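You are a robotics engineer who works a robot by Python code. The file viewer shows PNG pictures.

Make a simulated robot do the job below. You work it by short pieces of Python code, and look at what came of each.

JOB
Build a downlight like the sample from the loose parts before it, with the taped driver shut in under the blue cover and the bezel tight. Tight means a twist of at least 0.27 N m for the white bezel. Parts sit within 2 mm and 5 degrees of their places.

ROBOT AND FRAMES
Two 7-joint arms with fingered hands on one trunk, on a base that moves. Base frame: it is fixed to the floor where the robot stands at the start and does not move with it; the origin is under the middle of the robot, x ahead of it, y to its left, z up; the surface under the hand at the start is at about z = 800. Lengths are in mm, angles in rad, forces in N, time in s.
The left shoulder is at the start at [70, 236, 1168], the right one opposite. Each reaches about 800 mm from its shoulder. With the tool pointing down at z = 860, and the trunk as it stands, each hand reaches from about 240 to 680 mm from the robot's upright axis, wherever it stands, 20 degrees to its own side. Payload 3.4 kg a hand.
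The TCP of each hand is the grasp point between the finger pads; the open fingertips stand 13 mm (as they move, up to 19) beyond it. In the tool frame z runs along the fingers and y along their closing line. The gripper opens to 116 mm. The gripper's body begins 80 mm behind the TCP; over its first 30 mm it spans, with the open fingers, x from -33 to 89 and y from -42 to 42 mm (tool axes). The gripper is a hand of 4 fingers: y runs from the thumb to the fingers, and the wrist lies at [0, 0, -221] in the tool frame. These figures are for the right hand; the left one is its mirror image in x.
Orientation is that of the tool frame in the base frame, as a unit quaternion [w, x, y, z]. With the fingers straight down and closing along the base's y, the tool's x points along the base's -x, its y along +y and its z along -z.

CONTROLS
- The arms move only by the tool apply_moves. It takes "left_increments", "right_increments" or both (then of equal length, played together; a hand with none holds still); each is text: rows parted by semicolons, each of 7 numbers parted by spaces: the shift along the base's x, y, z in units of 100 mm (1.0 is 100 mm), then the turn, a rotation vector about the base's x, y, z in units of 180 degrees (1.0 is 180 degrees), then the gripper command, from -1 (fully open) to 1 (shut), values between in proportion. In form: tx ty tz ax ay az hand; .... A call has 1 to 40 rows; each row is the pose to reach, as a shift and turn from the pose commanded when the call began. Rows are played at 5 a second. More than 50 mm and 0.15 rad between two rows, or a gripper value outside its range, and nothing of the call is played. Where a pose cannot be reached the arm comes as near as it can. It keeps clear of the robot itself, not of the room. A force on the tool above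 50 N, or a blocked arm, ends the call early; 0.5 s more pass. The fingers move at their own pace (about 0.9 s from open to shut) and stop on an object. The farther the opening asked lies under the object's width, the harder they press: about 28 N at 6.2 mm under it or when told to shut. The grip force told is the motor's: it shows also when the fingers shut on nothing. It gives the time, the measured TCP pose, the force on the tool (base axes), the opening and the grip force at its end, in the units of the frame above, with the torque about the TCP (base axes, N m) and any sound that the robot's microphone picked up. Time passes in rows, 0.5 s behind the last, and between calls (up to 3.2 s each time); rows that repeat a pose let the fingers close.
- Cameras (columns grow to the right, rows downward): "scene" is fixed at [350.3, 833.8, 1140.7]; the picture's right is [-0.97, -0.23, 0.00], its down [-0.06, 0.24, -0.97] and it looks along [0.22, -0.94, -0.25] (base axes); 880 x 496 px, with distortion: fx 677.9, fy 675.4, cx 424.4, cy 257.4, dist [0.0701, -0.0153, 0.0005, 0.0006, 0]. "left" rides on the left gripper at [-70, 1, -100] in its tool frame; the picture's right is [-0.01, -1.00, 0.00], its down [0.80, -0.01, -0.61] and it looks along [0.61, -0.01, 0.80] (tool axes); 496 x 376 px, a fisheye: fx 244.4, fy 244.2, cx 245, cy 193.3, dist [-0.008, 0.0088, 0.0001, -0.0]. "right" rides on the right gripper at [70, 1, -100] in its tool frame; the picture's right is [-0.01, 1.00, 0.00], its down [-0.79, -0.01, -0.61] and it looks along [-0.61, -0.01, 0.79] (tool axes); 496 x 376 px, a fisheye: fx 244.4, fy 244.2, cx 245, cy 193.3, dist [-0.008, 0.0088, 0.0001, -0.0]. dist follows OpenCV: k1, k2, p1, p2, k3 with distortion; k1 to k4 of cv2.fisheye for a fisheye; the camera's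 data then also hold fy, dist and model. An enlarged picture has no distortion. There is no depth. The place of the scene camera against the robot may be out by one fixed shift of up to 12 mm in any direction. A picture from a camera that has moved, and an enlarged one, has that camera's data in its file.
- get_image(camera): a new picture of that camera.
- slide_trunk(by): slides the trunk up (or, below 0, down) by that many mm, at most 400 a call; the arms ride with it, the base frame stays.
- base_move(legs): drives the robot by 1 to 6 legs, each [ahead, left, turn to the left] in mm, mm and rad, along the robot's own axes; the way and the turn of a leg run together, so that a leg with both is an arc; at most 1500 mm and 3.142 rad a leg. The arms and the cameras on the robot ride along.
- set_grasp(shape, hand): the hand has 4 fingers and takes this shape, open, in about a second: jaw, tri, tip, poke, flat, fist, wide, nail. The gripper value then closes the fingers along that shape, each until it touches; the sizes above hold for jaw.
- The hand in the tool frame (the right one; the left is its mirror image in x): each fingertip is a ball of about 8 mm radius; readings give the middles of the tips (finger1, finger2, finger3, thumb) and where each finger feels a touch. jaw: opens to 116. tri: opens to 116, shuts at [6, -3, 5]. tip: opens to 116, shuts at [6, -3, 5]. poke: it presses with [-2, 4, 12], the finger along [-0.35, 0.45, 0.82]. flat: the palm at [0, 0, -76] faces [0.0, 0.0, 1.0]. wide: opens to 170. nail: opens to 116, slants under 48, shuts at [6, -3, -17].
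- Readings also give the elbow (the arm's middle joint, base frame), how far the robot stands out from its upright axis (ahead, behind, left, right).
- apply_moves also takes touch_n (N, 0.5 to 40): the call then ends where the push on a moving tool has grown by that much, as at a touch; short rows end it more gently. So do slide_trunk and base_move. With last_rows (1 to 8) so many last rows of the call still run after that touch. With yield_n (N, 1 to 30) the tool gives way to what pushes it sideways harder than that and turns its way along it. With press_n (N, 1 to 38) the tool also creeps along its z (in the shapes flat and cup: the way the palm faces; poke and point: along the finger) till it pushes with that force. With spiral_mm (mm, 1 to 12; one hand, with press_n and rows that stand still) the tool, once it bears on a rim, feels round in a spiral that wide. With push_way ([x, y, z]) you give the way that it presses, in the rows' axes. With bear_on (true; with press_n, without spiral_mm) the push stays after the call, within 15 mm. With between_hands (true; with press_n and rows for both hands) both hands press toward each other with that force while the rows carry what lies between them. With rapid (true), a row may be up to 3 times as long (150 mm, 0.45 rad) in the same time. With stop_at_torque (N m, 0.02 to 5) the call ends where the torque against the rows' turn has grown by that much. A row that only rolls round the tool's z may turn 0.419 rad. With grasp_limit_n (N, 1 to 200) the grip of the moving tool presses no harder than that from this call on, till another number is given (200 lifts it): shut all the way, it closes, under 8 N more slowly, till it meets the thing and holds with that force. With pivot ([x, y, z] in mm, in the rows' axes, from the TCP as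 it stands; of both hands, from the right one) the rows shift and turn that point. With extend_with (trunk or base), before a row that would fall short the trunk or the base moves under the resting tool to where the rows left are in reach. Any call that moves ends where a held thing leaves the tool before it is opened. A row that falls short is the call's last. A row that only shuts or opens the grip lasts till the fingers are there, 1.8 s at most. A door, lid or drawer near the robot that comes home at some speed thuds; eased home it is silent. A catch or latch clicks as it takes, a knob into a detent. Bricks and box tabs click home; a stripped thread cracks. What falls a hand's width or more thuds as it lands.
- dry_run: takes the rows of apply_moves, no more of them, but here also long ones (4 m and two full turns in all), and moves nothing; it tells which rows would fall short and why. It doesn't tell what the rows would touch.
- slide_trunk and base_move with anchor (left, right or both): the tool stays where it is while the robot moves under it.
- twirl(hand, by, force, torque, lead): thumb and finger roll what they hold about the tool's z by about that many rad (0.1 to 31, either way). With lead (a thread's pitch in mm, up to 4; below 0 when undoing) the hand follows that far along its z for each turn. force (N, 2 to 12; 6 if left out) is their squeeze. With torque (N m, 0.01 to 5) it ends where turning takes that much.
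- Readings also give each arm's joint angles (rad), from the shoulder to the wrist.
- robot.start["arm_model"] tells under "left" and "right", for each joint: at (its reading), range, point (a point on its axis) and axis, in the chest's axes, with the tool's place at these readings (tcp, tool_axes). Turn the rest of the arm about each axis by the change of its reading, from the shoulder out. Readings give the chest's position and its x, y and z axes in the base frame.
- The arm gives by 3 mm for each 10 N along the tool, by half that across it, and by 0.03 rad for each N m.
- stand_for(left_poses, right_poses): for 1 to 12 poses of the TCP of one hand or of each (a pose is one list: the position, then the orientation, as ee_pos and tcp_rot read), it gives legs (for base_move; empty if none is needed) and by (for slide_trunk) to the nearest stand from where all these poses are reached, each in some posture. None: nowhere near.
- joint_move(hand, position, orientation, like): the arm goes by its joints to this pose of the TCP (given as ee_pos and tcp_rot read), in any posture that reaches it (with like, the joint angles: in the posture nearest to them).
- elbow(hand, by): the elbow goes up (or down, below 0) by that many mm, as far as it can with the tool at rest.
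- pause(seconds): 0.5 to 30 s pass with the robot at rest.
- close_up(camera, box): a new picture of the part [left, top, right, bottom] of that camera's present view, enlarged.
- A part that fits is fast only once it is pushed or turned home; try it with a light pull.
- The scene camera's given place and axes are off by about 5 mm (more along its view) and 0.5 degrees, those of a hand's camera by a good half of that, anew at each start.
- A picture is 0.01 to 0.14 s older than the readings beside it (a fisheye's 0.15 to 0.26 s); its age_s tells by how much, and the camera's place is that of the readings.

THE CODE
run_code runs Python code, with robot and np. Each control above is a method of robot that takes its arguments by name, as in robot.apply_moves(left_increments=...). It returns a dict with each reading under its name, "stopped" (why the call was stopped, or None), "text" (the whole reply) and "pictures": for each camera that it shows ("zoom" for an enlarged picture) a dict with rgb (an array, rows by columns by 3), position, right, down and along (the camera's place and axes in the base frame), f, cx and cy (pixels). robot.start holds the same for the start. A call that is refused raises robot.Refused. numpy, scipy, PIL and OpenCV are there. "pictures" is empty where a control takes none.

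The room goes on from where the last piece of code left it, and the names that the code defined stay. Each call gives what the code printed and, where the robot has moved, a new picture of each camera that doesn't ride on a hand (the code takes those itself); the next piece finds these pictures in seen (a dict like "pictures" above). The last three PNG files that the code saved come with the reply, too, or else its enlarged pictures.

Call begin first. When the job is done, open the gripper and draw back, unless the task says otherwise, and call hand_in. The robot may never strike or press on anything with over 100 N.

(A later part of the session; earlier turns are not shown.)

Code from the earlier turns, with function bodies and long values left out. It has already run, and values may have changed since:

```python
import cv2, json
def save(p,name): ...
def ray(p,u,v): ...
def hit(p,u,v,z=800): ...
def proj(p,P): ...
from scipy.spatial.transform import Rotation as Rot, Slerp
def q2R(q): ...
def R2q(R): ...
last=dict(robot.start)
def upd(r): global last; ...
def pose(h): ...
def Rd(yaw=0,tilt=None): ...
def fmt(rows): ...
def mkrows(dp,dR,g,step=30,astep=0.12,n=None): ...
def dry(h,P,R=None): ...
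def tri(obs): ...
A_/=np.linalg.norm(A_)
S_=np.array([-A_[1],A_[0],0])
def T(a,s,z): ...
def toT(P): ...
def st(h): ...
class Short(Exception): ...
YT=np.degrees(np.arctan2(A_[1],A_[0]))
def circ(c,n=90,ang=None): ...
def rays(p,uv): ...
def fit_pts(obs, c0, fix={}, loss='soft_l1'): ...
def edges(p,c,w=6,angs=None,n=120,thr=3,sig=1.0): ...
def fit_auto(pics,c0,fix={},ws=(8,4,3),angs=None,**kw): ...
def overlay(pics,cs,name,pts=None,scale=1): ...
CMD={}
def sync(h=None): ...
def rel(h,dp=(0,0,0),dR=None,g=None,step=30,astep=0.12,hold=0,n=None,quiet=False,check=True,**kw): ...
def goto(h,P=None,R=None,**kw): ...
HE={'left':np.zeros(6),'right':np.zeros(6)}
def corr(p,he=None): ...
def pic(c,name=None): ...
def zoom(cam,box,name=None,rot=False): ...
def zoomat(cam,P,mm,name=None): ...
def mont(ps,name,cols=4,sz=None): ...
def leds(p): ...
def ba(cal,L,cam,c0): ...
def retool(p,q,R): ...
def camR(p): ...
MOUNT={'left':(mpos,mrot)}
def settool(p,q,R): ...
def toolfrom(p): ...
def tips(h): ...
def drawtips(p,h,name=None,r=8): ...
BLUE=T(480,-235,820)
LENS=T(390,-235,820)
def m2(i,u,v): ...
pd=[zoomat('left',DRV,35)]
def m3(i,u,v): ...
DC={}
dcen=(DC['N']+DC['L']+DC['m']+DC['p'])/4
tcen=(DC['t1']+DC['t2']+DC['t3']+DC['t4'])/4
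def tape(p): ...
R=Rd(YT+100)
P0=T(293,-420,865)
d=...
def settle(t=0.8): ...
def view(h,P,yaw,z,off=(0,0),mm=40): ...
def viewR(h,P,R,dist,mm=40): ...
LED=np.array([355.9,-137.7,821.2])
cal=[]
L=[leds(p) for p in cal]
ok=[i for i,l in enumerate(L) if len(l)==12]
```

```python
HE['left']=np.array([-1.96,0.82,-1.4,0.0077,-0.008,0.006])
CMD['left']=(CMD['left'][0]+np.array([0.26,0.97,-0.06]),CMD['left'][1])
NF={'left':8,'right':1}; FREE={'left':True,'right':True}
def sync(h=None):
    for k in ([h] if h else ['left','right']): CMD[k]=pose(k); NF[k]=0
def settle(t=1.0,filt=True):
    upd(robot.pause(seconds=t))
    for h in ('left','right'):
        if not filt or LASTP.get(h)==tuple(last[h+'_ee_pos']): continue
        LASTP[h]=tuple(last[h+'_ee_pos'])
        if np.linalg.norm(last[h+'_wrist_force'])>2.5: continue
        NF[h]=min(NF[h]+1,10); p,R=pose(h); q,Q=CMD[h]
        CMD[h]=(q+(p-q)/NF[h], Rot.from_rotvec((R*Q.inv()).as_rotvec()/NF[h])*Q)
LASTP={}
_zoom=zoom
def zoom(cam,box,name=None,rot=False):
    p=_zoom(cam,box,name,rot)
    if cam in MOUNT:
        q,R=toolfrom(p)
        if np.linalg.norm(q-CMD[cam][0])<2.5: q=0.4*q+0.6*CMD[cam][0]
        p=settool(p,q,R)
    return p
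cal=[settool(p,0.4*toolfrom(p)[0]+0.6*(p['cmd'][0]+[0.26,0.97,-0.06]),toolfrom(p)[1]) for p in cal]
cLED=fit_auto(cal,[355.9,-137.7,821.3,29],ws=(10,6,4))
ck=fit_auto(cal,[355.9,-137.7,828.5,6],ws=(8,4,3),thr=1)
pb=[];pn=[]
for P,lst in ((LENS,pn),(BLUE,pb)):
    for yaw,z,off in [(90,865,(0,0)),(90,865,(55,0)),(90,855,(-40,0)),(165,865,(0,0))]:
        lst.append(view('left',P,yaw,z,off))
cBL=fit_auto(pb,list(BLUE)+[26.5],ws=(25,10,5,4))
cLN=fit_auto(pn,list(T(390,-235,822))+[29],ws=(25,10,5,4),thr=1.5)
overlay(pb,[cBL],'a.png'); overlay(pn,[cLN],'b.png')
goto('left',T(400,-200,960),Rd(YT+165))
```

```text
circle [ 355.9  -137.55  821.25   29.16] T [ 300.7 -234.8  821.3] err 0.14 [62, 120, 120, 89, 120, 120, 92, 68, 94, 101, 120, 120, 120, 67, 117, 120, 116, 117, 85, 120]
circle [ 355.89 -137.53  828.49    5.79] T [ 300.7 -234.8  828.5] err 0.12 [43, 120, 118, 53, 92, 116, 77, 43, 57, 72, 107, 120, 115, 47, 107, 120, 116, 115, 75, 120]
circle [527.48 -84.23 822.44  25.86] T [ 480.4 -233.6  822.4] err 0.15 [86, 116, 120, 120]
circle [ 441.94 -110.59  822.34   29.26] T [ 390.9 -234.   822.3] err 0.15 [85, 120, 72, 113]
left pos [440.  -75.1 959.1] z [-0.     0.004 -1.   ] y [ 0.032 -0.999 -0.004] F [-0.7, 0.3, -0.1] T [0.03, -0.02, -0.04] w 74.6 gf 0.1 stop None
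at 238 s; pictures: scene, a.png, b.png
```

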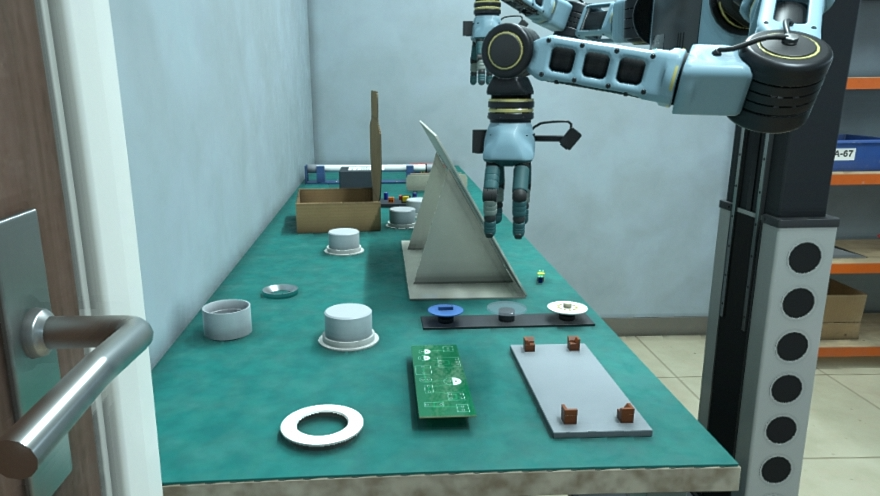

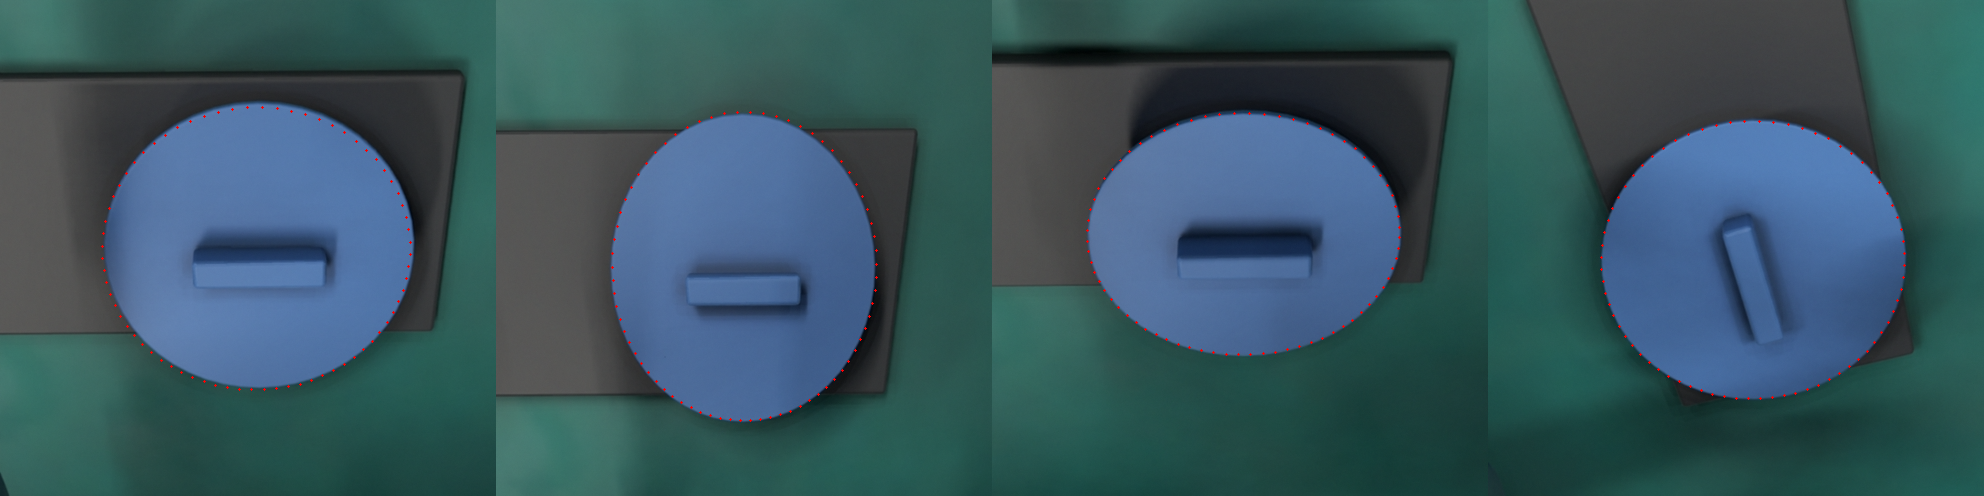

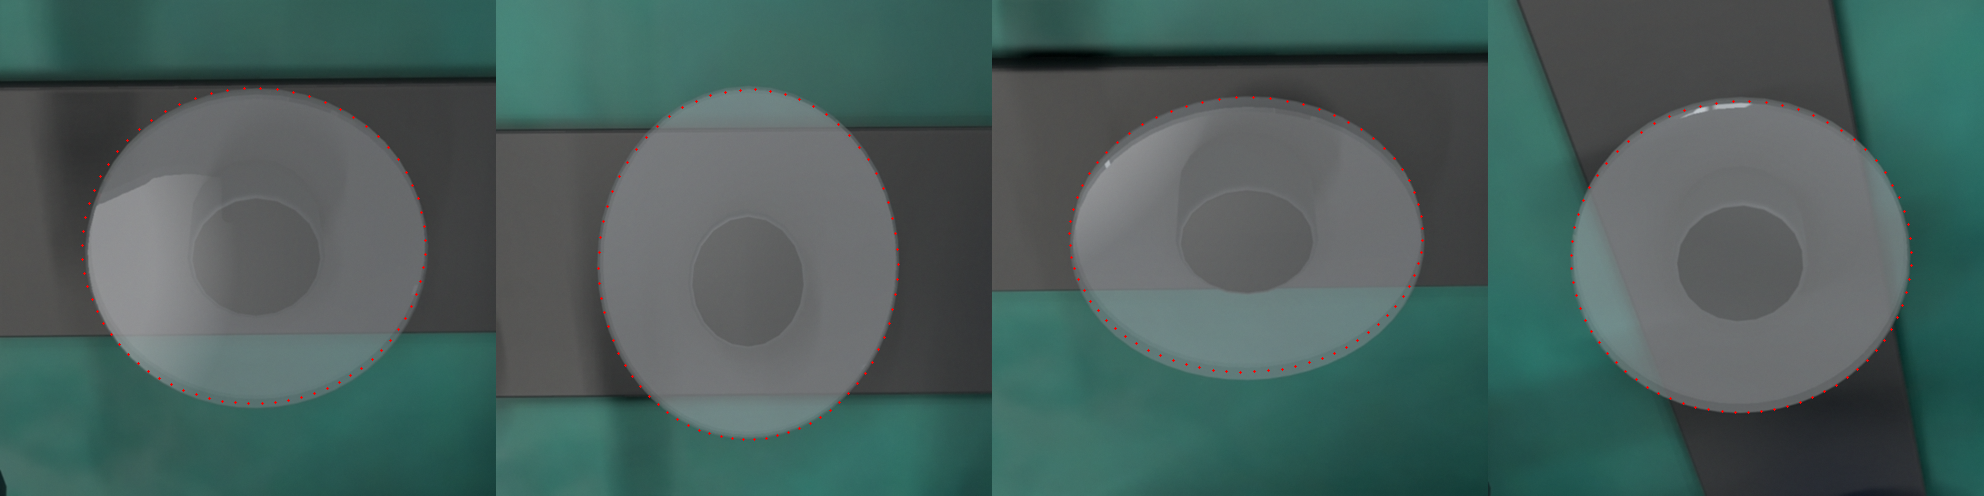

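```python
Sx=seen['scene']
def hits(p,u,v,s):
    d=ray(p,u,v);o=np.array(p['position']); t=(s-o@S_)/(d@S_); return toT(o+t*d)
print('column front',hits(Sx,700,420,-500),hits(Sx,718,205,-500),'trunk',hits(Sx,647,96,-420))
print('back edge',toT(hit(Sx,160,365)),toT(hit(Sx,298,190)))
goto('right',T(330,-880,1175))
def base():
    x,y,h=last['robot x, y, heading']; c=np.array(last['chest position']); ax=np.array(last['chest axes'][0])
    hh=np.arctan2(ax[1],ax[0]); c=c-3.5*ax
    return toT(c),hh
def drive(a,s,**kw):
    c,hh=base(); d=T(a-c[0],s-c[1],0)
    f=np.array([np.cos(hh),np.sin(hh),0]); l=np.array([-f[1],f[0],0])
    r=upd(robot.base_move(legs=[[float(d@f),float(d@l),0.0]],**kw))
    sync(); settle(); print('base',base(),'stop',r['stopped'])
    for h in ('left','right'): print(h,toT(pose(h)[0]),last[h+'_gripper_width'],last[h+'_grasp_force'])
    return r
print(base())
r=drive(-60,-380)
r=drive(215,-380); print(r['text'][-400:])
```

```text
column front [ -45.7 -500.   491.6] [ -36.3 -500.   922.8] trunk [ 142.2 -420.  1118.8]
back edge [ 852.4 -112.6  800. ] [  847.2 -1548.4   800. ]
right pos [ 570.7 -745.7 1174.9] z [ 0.002  0.    -1.   ] y [-0.295  0.956 -0.   ] F [-0.3, 0.2, -0.2] T [0.02, 0.0, 0.02] w 116.1 gf 0.1 stop None
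(array([ -64.1, -537.7, 1270.3]), np.float64(0.2983151215742798))
base (array([ -59.8, -379.6, 1269.6]), np.float64(0.2981901512050181)) stop None
left [404.6 -39.7 959.6] 74.6 0.1
right [ 333.  -721.1 1176.2] 116.1 0.0
base (array([ 214.7, -379.5, 1270.1]), np.float64(0.29977085879004745)) stop None
left [678.5 -39.7 959.3] 74.6 0.1
right [ 610.1 -720.4 1176.5] 116.1 0.1
65.9, 5.3], [19.0, -66.1, 4.8]]
right_joint angles: [1.567, 1.358, -1.15, 2.007, -1.388, 1.946, 2.255]
right_elbow: [610.6, -729.0, 1278.8]
trunk travel left (down, up): [-777.0, 163.0]
robot x, y, heading: [315.8, -298.4, 0.305]
stands out: [513.0, 263.0, 528.0, 566.0]
chest position: [320.4, -298.7, 1270.5]
chest axes: [[0.9554, 0.2953, -0.0033], [-0.2953, 0.9554, 0.0001], [0.0032, 0.0008, 1.0]]
at 246 s; pictures: scene
```

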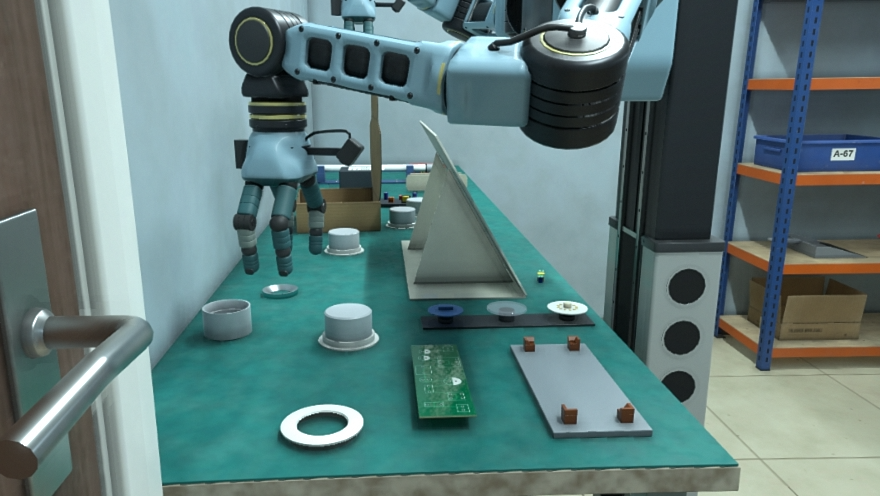

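```python
print('column front',hits(seen['scene'],608,300,-440))
HO=T(793,-223,830)
goto('left',T(700,-223,930),Rd(YT+180),g=-0.6)
settle(); ph=[zoomat('left',HO,50)]; pw=pic('left','b.png')
goto('left',T(750,-223,885),Rd(YT+180))
settle(); ph.append(zoomat('left',HO,50))
mont(ph,'a.png')
print(last['left_joint angles'])
```

```text
column front [ 174.2 -440.   764. ]
left pos [734.8 -11.4 929. ] z [-0.001  0.004 -1.   ] y [ 0.289 -0.957 -0.004] F [-0.2, 0.3, -0.4] T [-0.02, -0.02, -0.01] w 92.3 gf 0.1 stop None
left pos [782.8   6.7 885.1] z [-0.004  0.001 -1.   ] y [ 0.287 -0.958 -0.003] F [0.1, 0.0, -0.1] T [0.0, 0.02, -0.01] w 92.3 gf 0.0 stop None
[0.826, 0.38, -0.895, 1.283, -2.321, 1.644, 2.196]
at 251 s; pictures: scene, b.png, a.png
```

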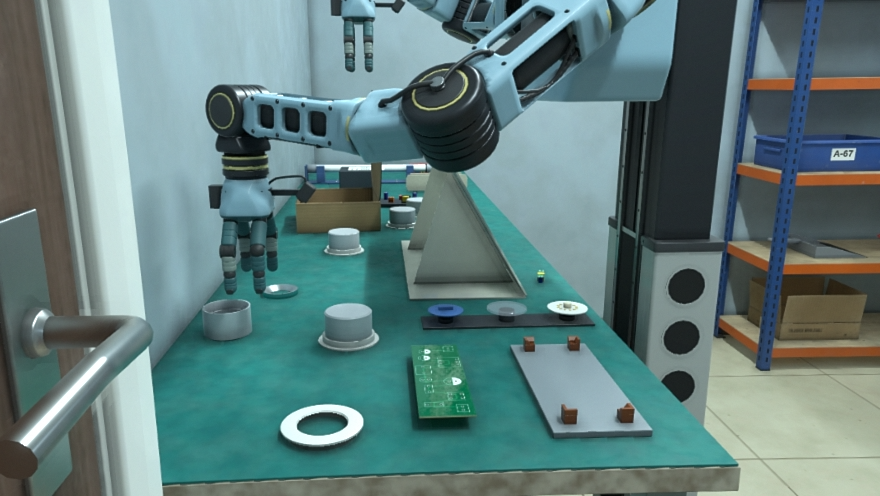

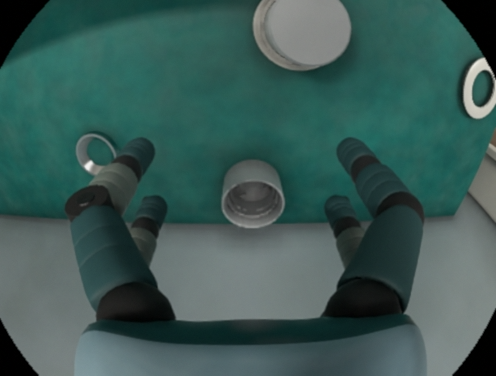

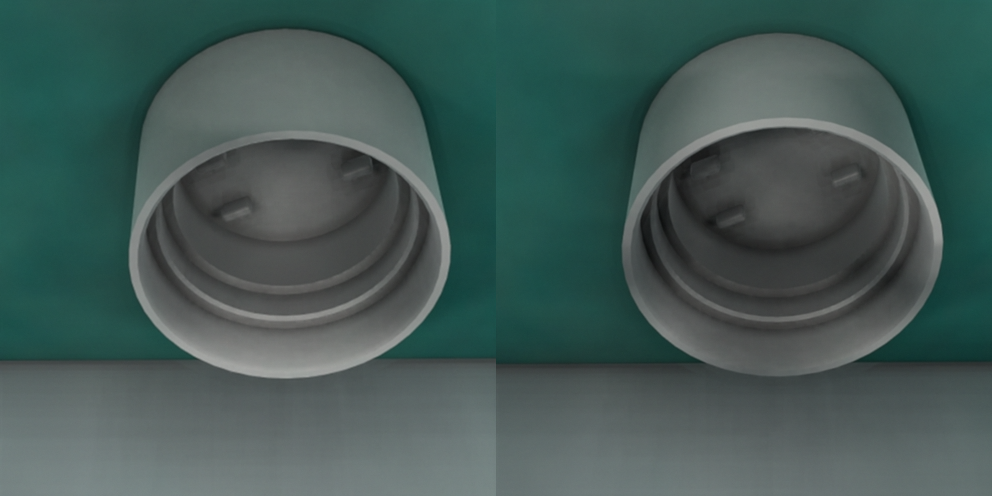

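```python
def enh(p,lo=None):
    im=p['rgb'].astype(float); a,b=np.percentile(im,0.5),np.percentile(im,99.5)
    q=dict(p); q['rgb']=np.clip((im-a)/(b-a),0,1)**0.8*255; q['rgb']=q['rgb'].astype(np.uint8); return q
goto('left',T(750,-223,1000),Rd(YT+180),quiet=True); settle(); ph.append(zoomat('left',HO,45))
goto('left',T(755,-283,930),Rd(YT+150),quiet=True); settle(); ph.append(zoomat('left',HO,45))
cH,e=fit_pts([(ph[0],[(129,260),(450,255),(290,378),(290,131)]),(ph[1],[(126,250),(446,245),(286,376),(286,118)])],list(T(790,-223,840))+[32]); print(cH,e)
cH=fit_auto(ph,cH,ws=(5,4))
print('wall foot',toT(hit(ph[0],250,360,800)),toT(hit(ph[1],450,364,800)))
overlay([enh(p) for p in ph],[cH],'a.png')
```

```text
[813.60920776  21.95944273 843.7994721   31.18658025] 0.1763973388106928
circle [815.33  22.74 841.5   31.71] T [ 786.9 -214.7  841.5] err 0.18 [118, 119, 54, 107]
wall foot [ 853.9 -221.6  800. ] [ 853.6 -165.5  800. ]
at 256 s; pictures: scene, a.png
```

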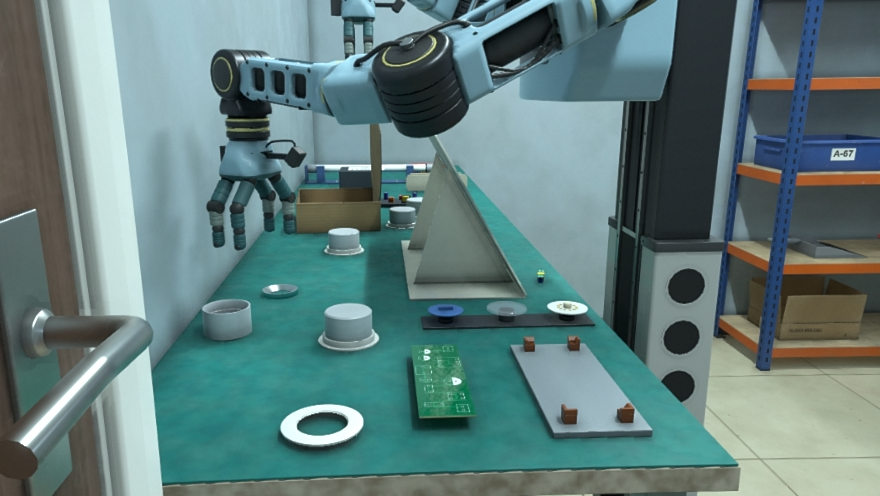

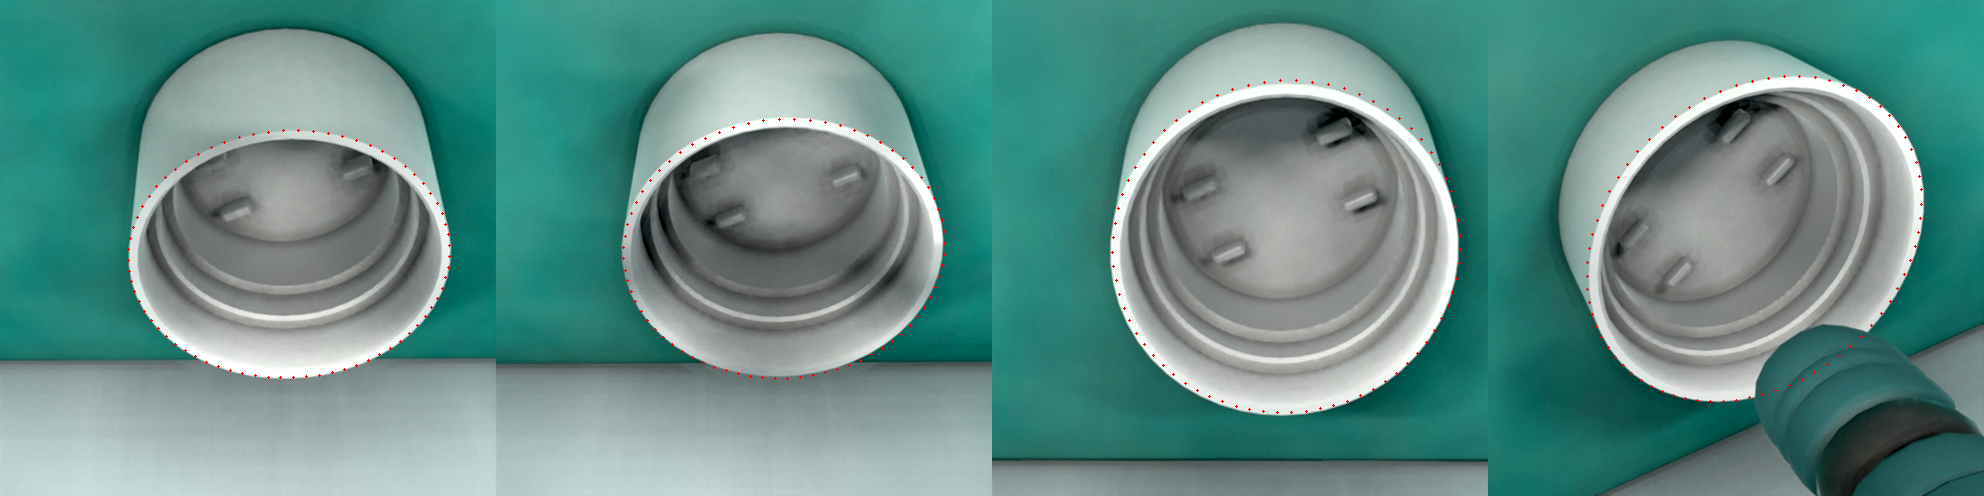

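```python
fx={0:cH[0],1:cH[1]}
def mm_(i,pts): return (ph[i],[(u-496*i,v) for u,v in pts])
cs=[]
for nm,obs,c0 in [
 ('rim in',[mm_(0,[(138,258),(441,255),(290,140)]),mm_(1,[(631,250),(933,245),(783,128)]),mm_(2,[(1121,250),(1447,248),(1284,96)])],[841,30]),
 ('ledge1 in',[mm_(0,[(290,314),(158,215),(412,215),(200,283),(380,274)]),mm_(1,[(783,316),(667,235),(900,228)]),mm_(2,[(1284,357),(1152,240),(1418,240)])],[826,27]),
 ('ledge1 out',[mm_(0,[(290,322),(150,215),(419,215)]),mm_(1,[(783,323),(659,235),(908,228)]),mm_(2,[(1284,366),(1143,240),(1427,240)])],[826,29]),
 ('ledge2 in',[mm_(0,[(290,286),(173,195),(399,195)]),mm_(1,[(783,289),(680,205),(882,205)]),mm_(2,[(1284,331),(1170,240),(1398,240)])],[818,25]),
 ('floor',[mm_(0,[(290,241),(200,205),(370,200)]),mm_(1,[(783,250),(710,222),(850,218)]),mm_(2,[(1284,298),(1190,250),(1375,245)])],[803,25])]:
    c,e=fit_pts(obs,[cH[0],cH[1]]+c0,fix=fx); print(nm,c.round(1),round(e,2)); cs.append(c)
for pts in ([(0,236,215),(1,732,221),(2,1229,255)],[(0,358,174),(1,847,181),(2,1362,201)],[(1,705,172),(2,1199,192)],[(2,1336,134),(3,1737,127)]):
    X,r=tri([(ph[i],u-496*i,v) for i,u,v in pts]); print(X-[cH[0],cH[1],0],r)
overlay([enh(p) for p in ph[:3]],cs,'a.png')
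RF=T(745,-392,806)
prf=[]
for yaw,z,off in [(150,880,(0,0)),(150,865,(-40,0)),(100,880,(20,0))]:
    try: prf.append(view('left',RF,yaw,z,off))
    except Short as e: print(e)
mont(prf,'b.png'); zoomat('scene',RF,25,'c.png');
```

```text
rim in [815.3  22.7 841.9  29.8] 0.32
ledge1 in [815.3  22.7 827.7  25.6] 0.39
ledge1 out [815.3  22.7 828.9  27.2] 0.31
ledge2 in [815.3  22.7 821.9  22.8] 0.73
floor [815.3  22.7 806.   22.8] 0.17
[ 15.76729335  -6.13886137 808.1       ] [0.3 0.4 0.2]
[ -3.23270665  15.96113863 809.        ] [0.3 0.3 0.1]
[  6.16729335 -15.53886137 804.5       ] [0.1 0.1]
[-16.13270665   5.56113863 814.2       ] [0.2 0.2]
at 265 s; pictures: scene, a.png, b.png, c.png
```

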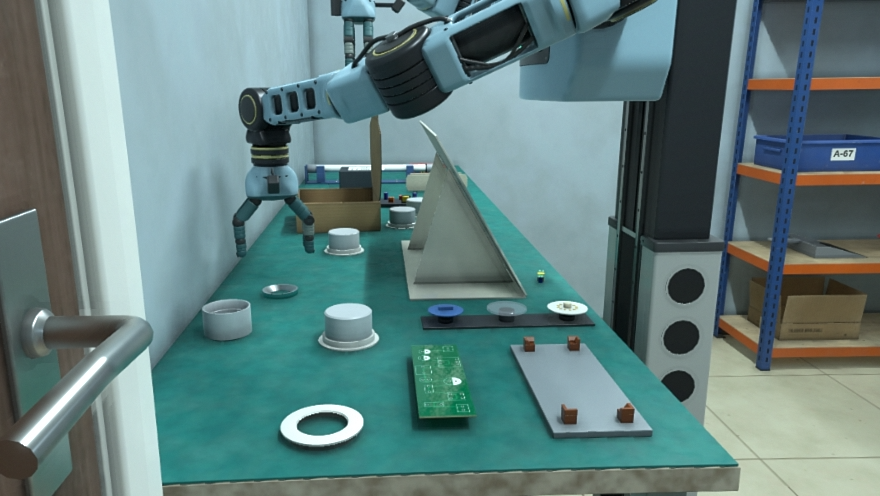

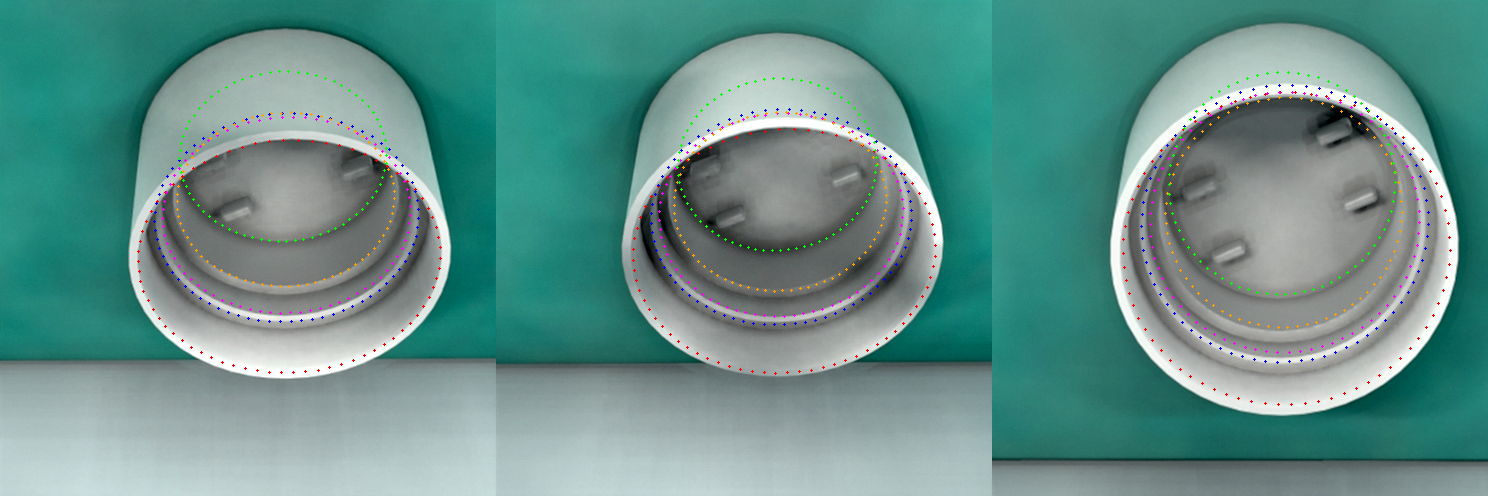

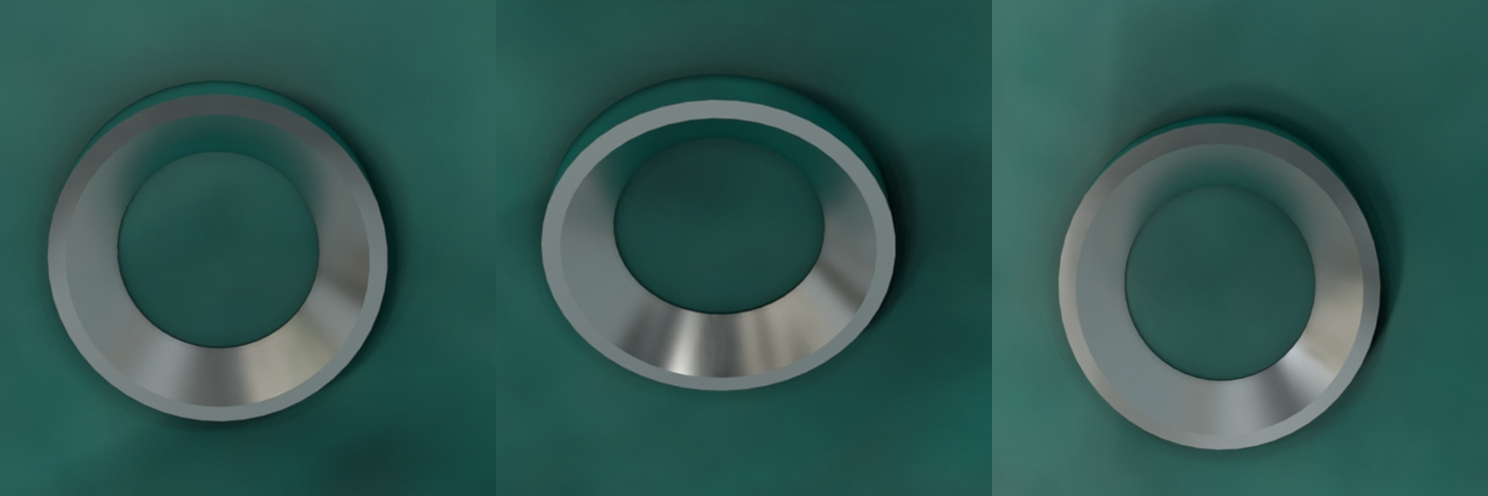

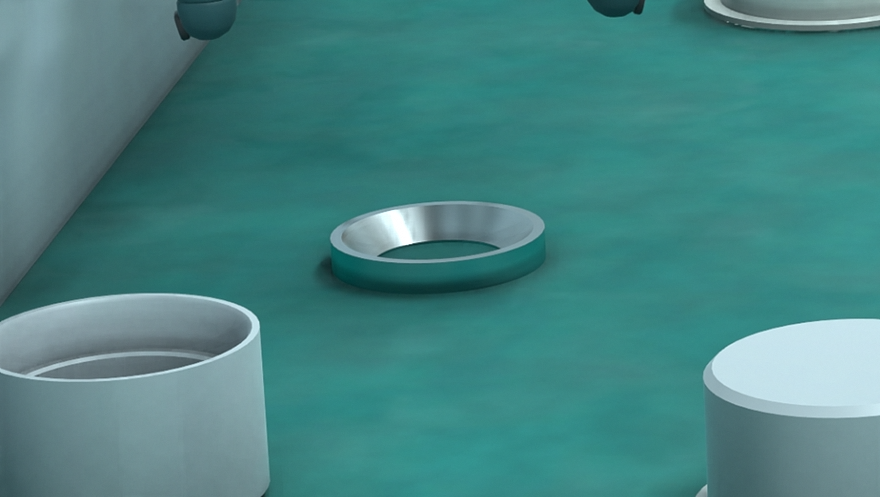

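```python
cRF,e=fit_pts([(prf[0],[(48,258),(388,258),(218,421),(218,95)]),(prf[1],[(46,243),(399,243),(222,390),(222,100)]),(prf[2],[(67,285),(388,285),(228,449),(228,124)])],list(RF)+[29]);print(cRF,e)
cRF=fit_auto(prf,cRF,ws=(4,4))
def tcp_for(P,R,off=(0,0,5)): return np.array(P,float)-R.apply(off)
def gw(w): return float(1-2*w/116)
def tl(ax,deg): return Rot.from_rotvec(np.array(ax)*np.radians(deg))
Rh=tl(S_,-8)*Rd(YT+180)
goto('left',T(740,-250,900),Rd(YT+165),quiet=True)
goto('left',tcp_for([cH[0],cH[1],875],Rh),Rh,g=gw(84))
settle(); p=zoomat('left',[cH[0],cH[1],835],45)
c=fit_auto([p],cH,fix={2:cH[2],3:cH[3]},ws=(8,4))
overlay([enh(p)],[c],'a.png')
```

```text
[ 824.97748384 -162.9435609   808.51969578   29.06350873] 0.15604250052105784
circle [ 824.76 -162.98  808.7    29.1 ] T [ 742.1 -395.2  808.7] err 0.18 [120, 120, 94]
left pos [814.   21.7 880.1] z [ 0.128  0.037 -0.991] y [ 0.291 -0.957  0.002] F [0.1, -0.7, 0.2] T [-0.01, 0.03, -0.04] w 84.4 gf 0.0 stop None
circle [816.3   21.98 841.5   31.71] T [ 787.6 -215.7  841.5] err 0.12 [118]
at 270 s; pictures: scene, a.png
```

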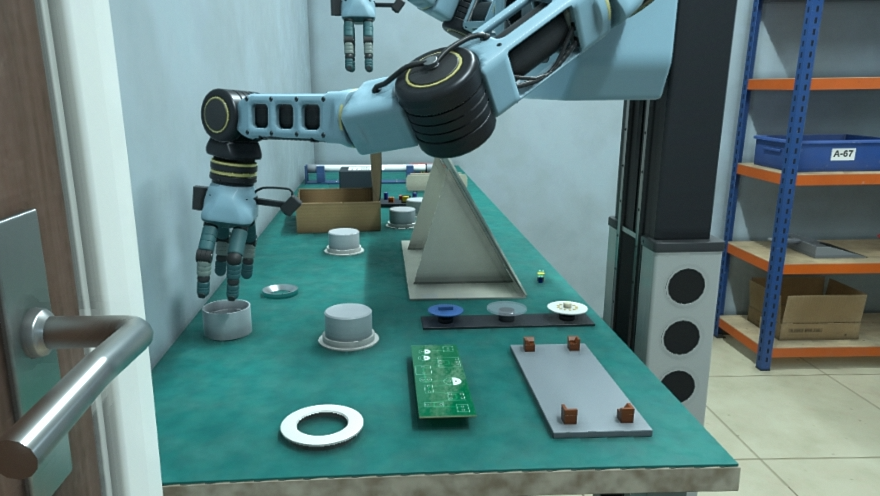

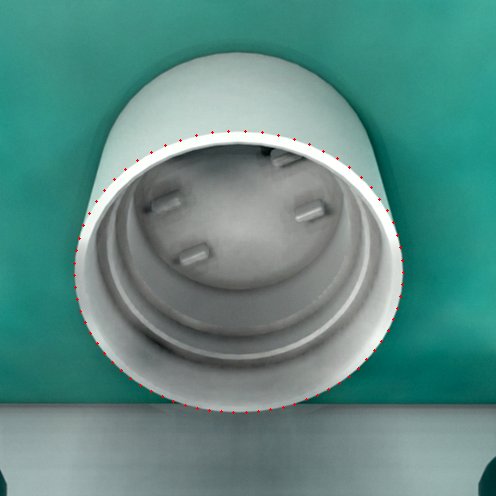

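```python
goto('left',tcp_for([c[0],c[1],824],Rh),Rh,touch_n=4,step=10)
r=rel('left',g=gw(44),hold=4,grasp_limit_n=12)
print(r['text'])
r=rel('left',(0,0,30),step=8); settle()
p=zoomat('left',[c[0],c[1],865],50,'a.png'); zoomat('scene',[c[0],c[1],860],50,'b.png');
```

```text
left pos [815.2  21.9 830.9] z [ 0.13   0.037 -0.991] y [ 0.289 -0.957  0.002] F [-0.7, 0.3, -0.2] T [0.01, 0.02, -0.01] w 84.5 gf 0.0 stop None
left pos [815.   22.1 829.6] z [ 0.13   0.037 -0.991] y [ 0.289 -0.957  0.002] F [1.2, -0.5, -0.2] T [0.03, 0.01, -0.01] w 46.4 gf 12.0 stop None
   ! left_touch: [[-17.0, 25.5, 4.7], [15.4, 26.6, 4.3], [16.6, -28.2, 4.5], [-16.7, -25.8, 4.4]]
clock: 274.8
left_ee_pos: [815.0, 22.1, 829.6]
left_tcp_rot: [-0.009, 0.987, 0.146, 0.067]
left_wrist_force: [1.2, -0.5, -0.2]
left_mean force: [-0.1, -0.07, 0.07]
left_wrist_torque: [0.03, 0.01, -0.01]
left_gripper_width: 46.4
left_grasp_force: 12.0
left_shape: jaw
left_fingertips: [[-18.8, 31.3, 4.6], [19.9, 31.9, 5.2], [19.4, -31.9, 4.6], [-19.0, -30.3, 4.9]]
left_touch: [[-17.0, 25.5, 4.7], [15.4, 26.6, 4.3], [16.6, -28.2, 4.5], [-16.7, -25.8, 4.4]]
left_joint angles: [0.859, 0.368, -1.065, 1.093, -2.32, 1.318, 2.18]
left_elbow: [492.7, 81.5, 1111.5]
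right_ee_pos: [791.8, -513.3, 1175.4]
right_tcp_rot: [0.0, -0.15, 0.989, 0.0]
right_wrist_force: [0.0, 0.0, 0.7]
right_mean force: [-0.05, -0.09, 0.02]
right_wrist_torque: [-0.02, -0.01, 0.01]
right_gripper_width: 116.1
right_grasp_force: 0.0
right_shape: jaw
right_fingertips: [[19.2, 65.1, 4.1], [-18.7, 66.8, 5.0], [-19.6, -65.9, 5.3], [19.0, -66.1, 4.8]]
right_joint angles: [1.566, 1.363, -1.15, 2.014, -1.389, 1.941, 2.255]
right_elbow: [608.3, -732.3, 1282.2]
left joints allow a turn about the tool's z of: [5.236, -1.047]
trunk travel left (down, up): [-777.0, 163.0]
robot x, y, heading: [315.9, -298.4, 0.305]
stands out: [599.0, 263.0, 387.0, 567.0]
chest position: [319.5, -300.1, 1271.3]
chest axes: [[0.9554, 0.2953, -0.0028], [-0.2953, 0.9554, 0.0008], [0.0029, 0.0, 1.0]]
left pos [814.2  21.5 859.1] z [ 0.13   0.037 -0.991] y [ 0.291 -0.957  0.002] F [0.3, -0.2, -1.2] T [0.02, 0.04, -0.02] w 46.3 gf 10.5 stop None
   ! left_touch: [[-15.9, 26.5, 4.1], [15.2, 28.0, 3.8], [16.4, -28.4, 2.7], [-15.8, -25.5, 3.2]]
at 277 s; pictures: scene, a.png, b.png
```

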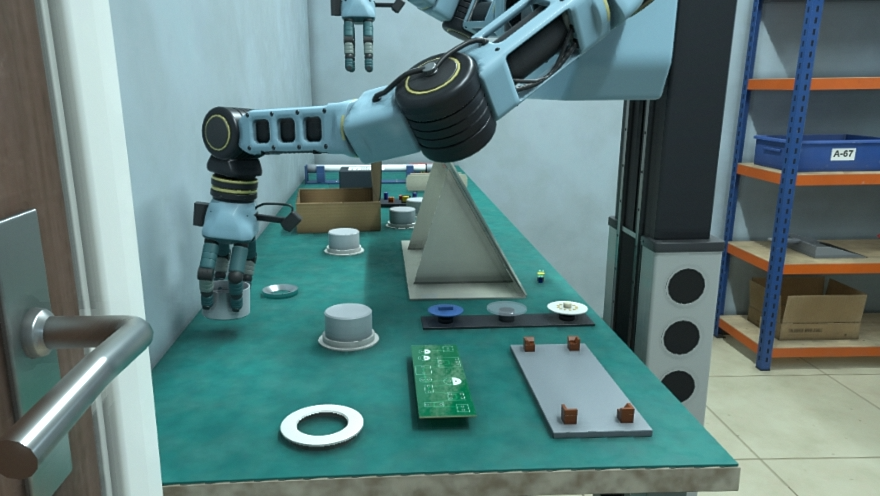

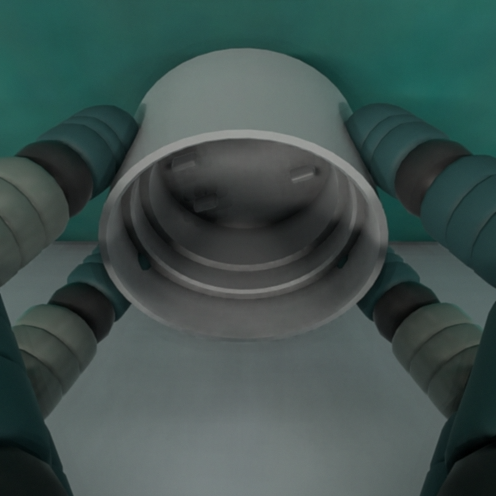

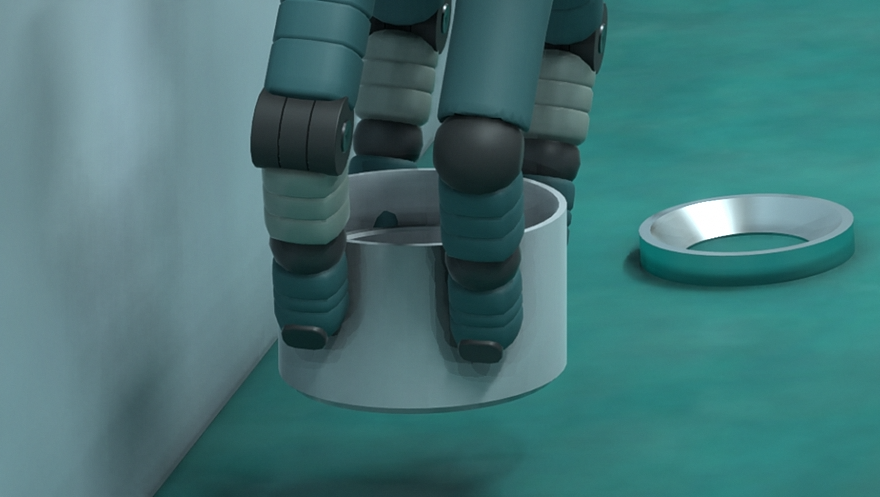

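```python
rel('left',T(-25,0,25),step=10,quiet=True)
Rh2=tl([0,0,1],-25)*Rh
W=T(715,-75,0)
goto('left',tcp_for([W[0],W[1],879],Rh2),Rh2,step=15,astep=0.06)
goto('left',tcp_for([W[0],W[1],830],Rh2),Rh2,step=10)
r=rel('left',(0,0,-10),step=1,touch_n=2.5)
settle(); st('left'); print(last['left_mean force'])
zoomat('scene',[W[0],W[1],825],45,'b.png');
```

```text
left pos [705.3 136.5 884.1] z [ 0.141 -0.022 -0.99 ] y [-0.136 -0.991  0.002] F [0.1, 0.4, -0.9] T [0.02, 0.0, -0.04] w 46.4 gf 10.0 stop None
   ! left_touch: [[-15.5, 25.2, 4.4], [16.2, 28.2, 3.3], [15.8, -28.0, 2.7], [-16.1, -24.7, 3.6]]
left pos [704.1 135.7 835.8] z [ 0.136 -0.022 -0.99 ] y [-0.146 -0.989  0.002] F [-0.6, 0.2, -0.9] T [0.01, -0.03, -0.01] w 46.3 gf 10.3 stop None
   ! left_touch: [[-16.0, 26.4, 4.0], [16.2, 28.0, 3.0], [16.7, -27.5, 3.2], [-15.7, -24.6, 3.8]]
left pos [704.8 136.3 831.9] z [ 0.137 -0.02  -0.99 ] y [-0.146 -0.989 -0.   ] F [0.4, -0.3, -0.1] T [0.03, 0.05, 0.03] w 46.4 gf 10.8 stop stopped in row 8 (left hand): the force on the tool changed by as much as was asked; the commanded pose now lies on the row's line, as far along as the tool got
   ! left_touch: [[-16.0, 26.5, 4.5], [16.3, 28.3, 2.9], [15.8, -26.5, 2.8], [-16.0, -25.6, 4.2]]
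left pos [704.7 136.3 832. ] z [ 0.137 -0.02  -0.99 ] y [-0.144 -0.99   0.   ] F [-0.3, -0.1, 0.1] T [0.02, 0.03, -0.03] w 46.2 gf 10.7 stop None
   ! left_touch: [[-16.1, 25.7, 3.3], [16.0, 28.6, 2.9], [15.9, -26.1, 3.4], [-16.2, -25.6, 3.9]]
[-0.32, -0.13, 0.23]
at 287 s; pictures: scene, b.png
```

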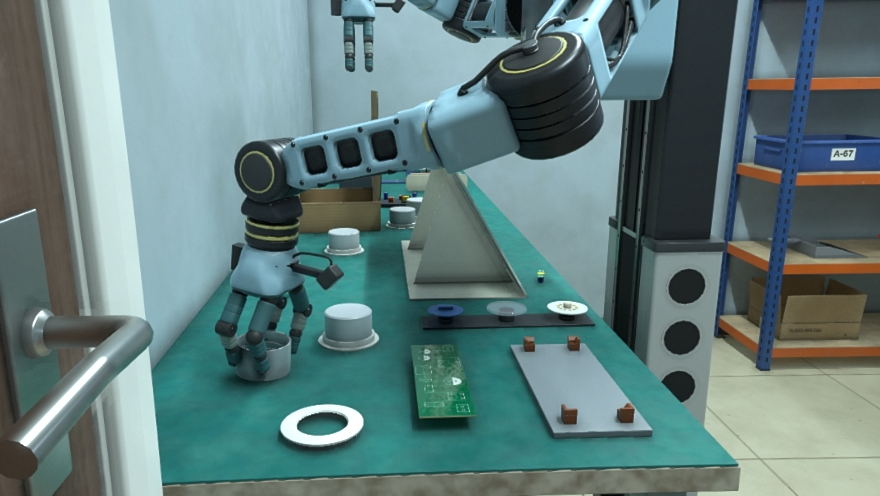

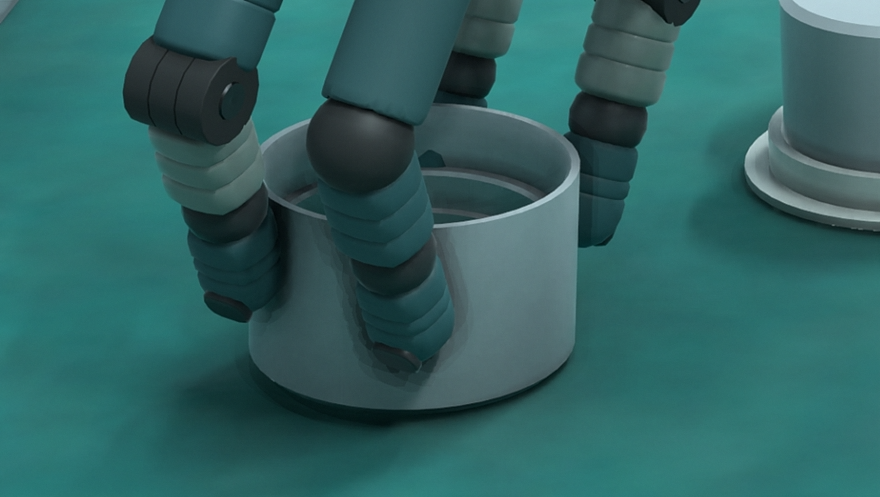

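```python
def ft(h='left',t=0.6):
    upd(robot.pause(seconds=t)); return np.array(last[h+'_mean force']),np.array(last[h+'_wrist_torque'])
rel('left',g=gw(36),hold=3,grasp_limit_n=22)
for i in range(4):
    rel('left',(0,0,-1.5),quiet=True); print(ft(),pose('left')[0],last['left_gripper_width'])
pv=list(Rh2.apply([0,0,5]))
for i in range(5):
    rel('left',dR=tl([0,0,1],-1.5),quiet=True,pivot=pv); print(ft(),pose('left')[1].as_matrix()[:,1].round(3))
```

```text
left pos [704.8 136.3 831.9] z [ 0.137 -0.02  -0.99 ] y [-0.146 -0.989 -0.   ] F [-0.1, 0.3, -0.1] T [-0.01, 0.05, -0.05] w 45.6 gf 22.0 stop None
   ! left_touch: [[-17.1, 26.3, 3.8], [16.0, 27.9, 3.0], [16.5, -27.2, 3.1], [-15.9, -24.9, 3.9]]
(array([0.18, 0.09, 2.39]), array([ 0.04,  0.09, -0.04])) [705.  136.3 831.5] 45.6
(array([0.18, 0.42, 4.95]), array([-0.01,  0.16, -0.02])) [705.5 136.1 830. ] 45.6
(array([0.33, 0.98, 7.18]), array([-0.03,  0.23, -0.02])) [705.8 136.  829.6] 45.6
(array([-0.19,  1.42,  8.88]), array([ 0.04,  0.3 , -0.01])) [705.9 136.8 829.8] 45.6
(array([ 1.3 , -0.29,  9.79]), array([-0.03,  0.29,  0.06])) [-0.164 -0.986 -0.001]
(array([-0.21, -1.01,  9.6 ]), array([-0.03,  0.32,  0.07])) [-0.19  -0.982  0.003]
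(array([-0.74, -2.94,  9.41]), array([-0.07,  0.28,  0.13])) [-0.217 -0.976 -0.001]
(array([-0.69, -3.25,  9.18]), array([-0.06,  0.33,  0.14])) [-0.237 -0.972  0.002]
(array([-0.89, -3.45,  9.13]), array([-0.1 ,  0.35,  0.13])) [-0.262 -0.965 -0.002]
at 301 s; pictures: scene
```

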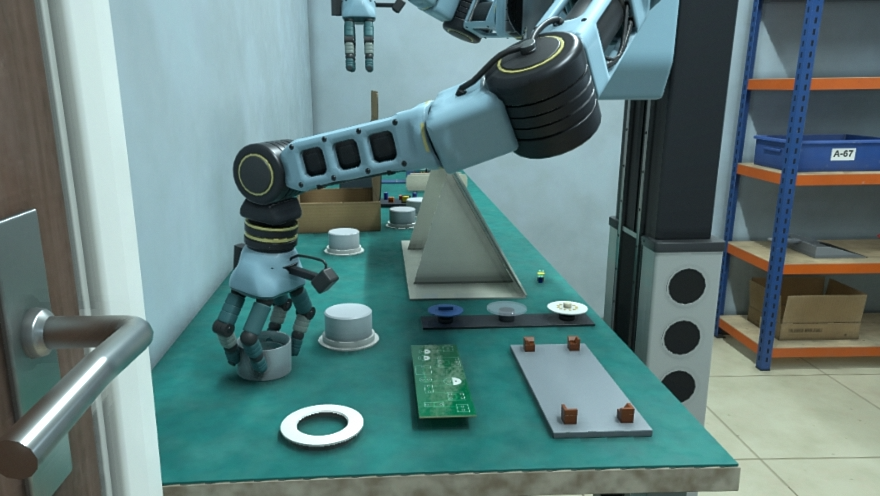

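```python
rel('left',(0,0,5),quiet=True); print(ft())
rel('left',g=gw(80),hold=3,grasp_limit_n=8)
rel('left',(0,0,60),step=15,quiet=True)
HO=np.array([W[0],W[1],825])
ph=[]
def viewT(h,P,yaw,tilt,dist,mm=36,xo=19,g=None):
    # hand tilted so that the camera side is raised; P lies on the far pair's line
    R=Rd(YT+yaw); R=tl(R.apply([0,1,0]),-tilt)*R
    q=np.array(P,float)+[0,0,dist]-R.apply([xo,0,5])
    goto(h,q,R,quiet=True,g=g); settle(1.2); return zoomat(h,P,mm)
def Rt(yaw,tilt):
    R=Rd(YT+yaw); return tl(R.apply([0,1,0]),-tilt)*R
print(Rt(0,30).as_matrix())
```

```text
(array([ 0.1 , -1.65,  1.36]), array([-0.06,  0.05,  0.04]))
left pos [706.1 137.  829.5] z [ 0.132 -0.036 -0.991] y [-0.272 -0.962 -0.001] F [-0.1, 1.0, 0.7] T [-0.02, -0.02, 0.03] w 80.3 gf 0.0 stop None
[[-0.82880745 -0.2900074   0.4785122 ]
 [-0.25115377  0.9570244   0.1450037 ]
 [-0.5         0.         -0.8660254 ]]
at 306 s; pictures: scene
```

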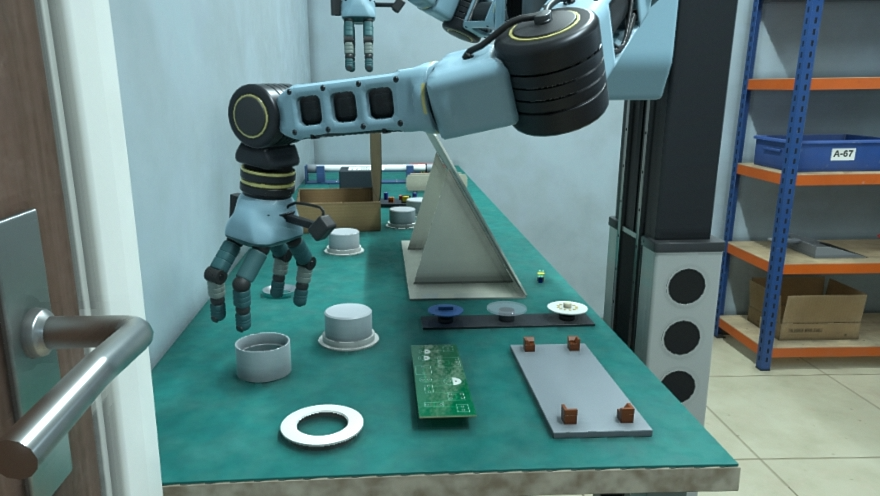

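```python
for yaw,tilt,dist in [(165,0,45),(90,0,45),(90,30,40),(0,30,40),(0,40,35),(-80,30,40),(-80,5,45)]:
    try: ph.append(viewT('left',HO,yaw,tilt,dist,mm=40,g=gw(100))); print(yaw,tilt,last['left_joint angles'])
    except Short as e: print(yaw,tilt,e)
cH=fit_auto(ph,[W[0],W[1],841.5,31.7],ws=(20,8,4,3))
mont([enh(p) for p in ph],'a.png',4)
```

```text
165 0 [0.731, 0.904, -0.972, 1.56, -2.053, 1.452, 1.834]
90 0 [0.855, 0.895, -1.094, 1.447, -1.981, 1.412, 0.475]
90 30 [0.965, 0.679, -1.33, 1.438, -2.4, 1.719, 0.761]
0 30 [0.998, 1.161, -1.538, 1.857, -2.44, 0.838, -0.532]
0 40 [0.88, 1.201, -1.522, 1.918, -2.803, 0.744, -0.278]
-80 30 [1.194, 1.058, -1.676, 1.363, -1.096, 0.927, -2.943]
-80 5 [1.407, 0.901, -1.887, 1.473, -1.569, 1.061, -2.4]
circle [707.61 134.85 840.14  32.1 ] T [716.3 -76.2 840.1] err 0.09 [89, 67, 120, 32, 120, 120, 120]
at 328 s; pictures: scene, a.png
```

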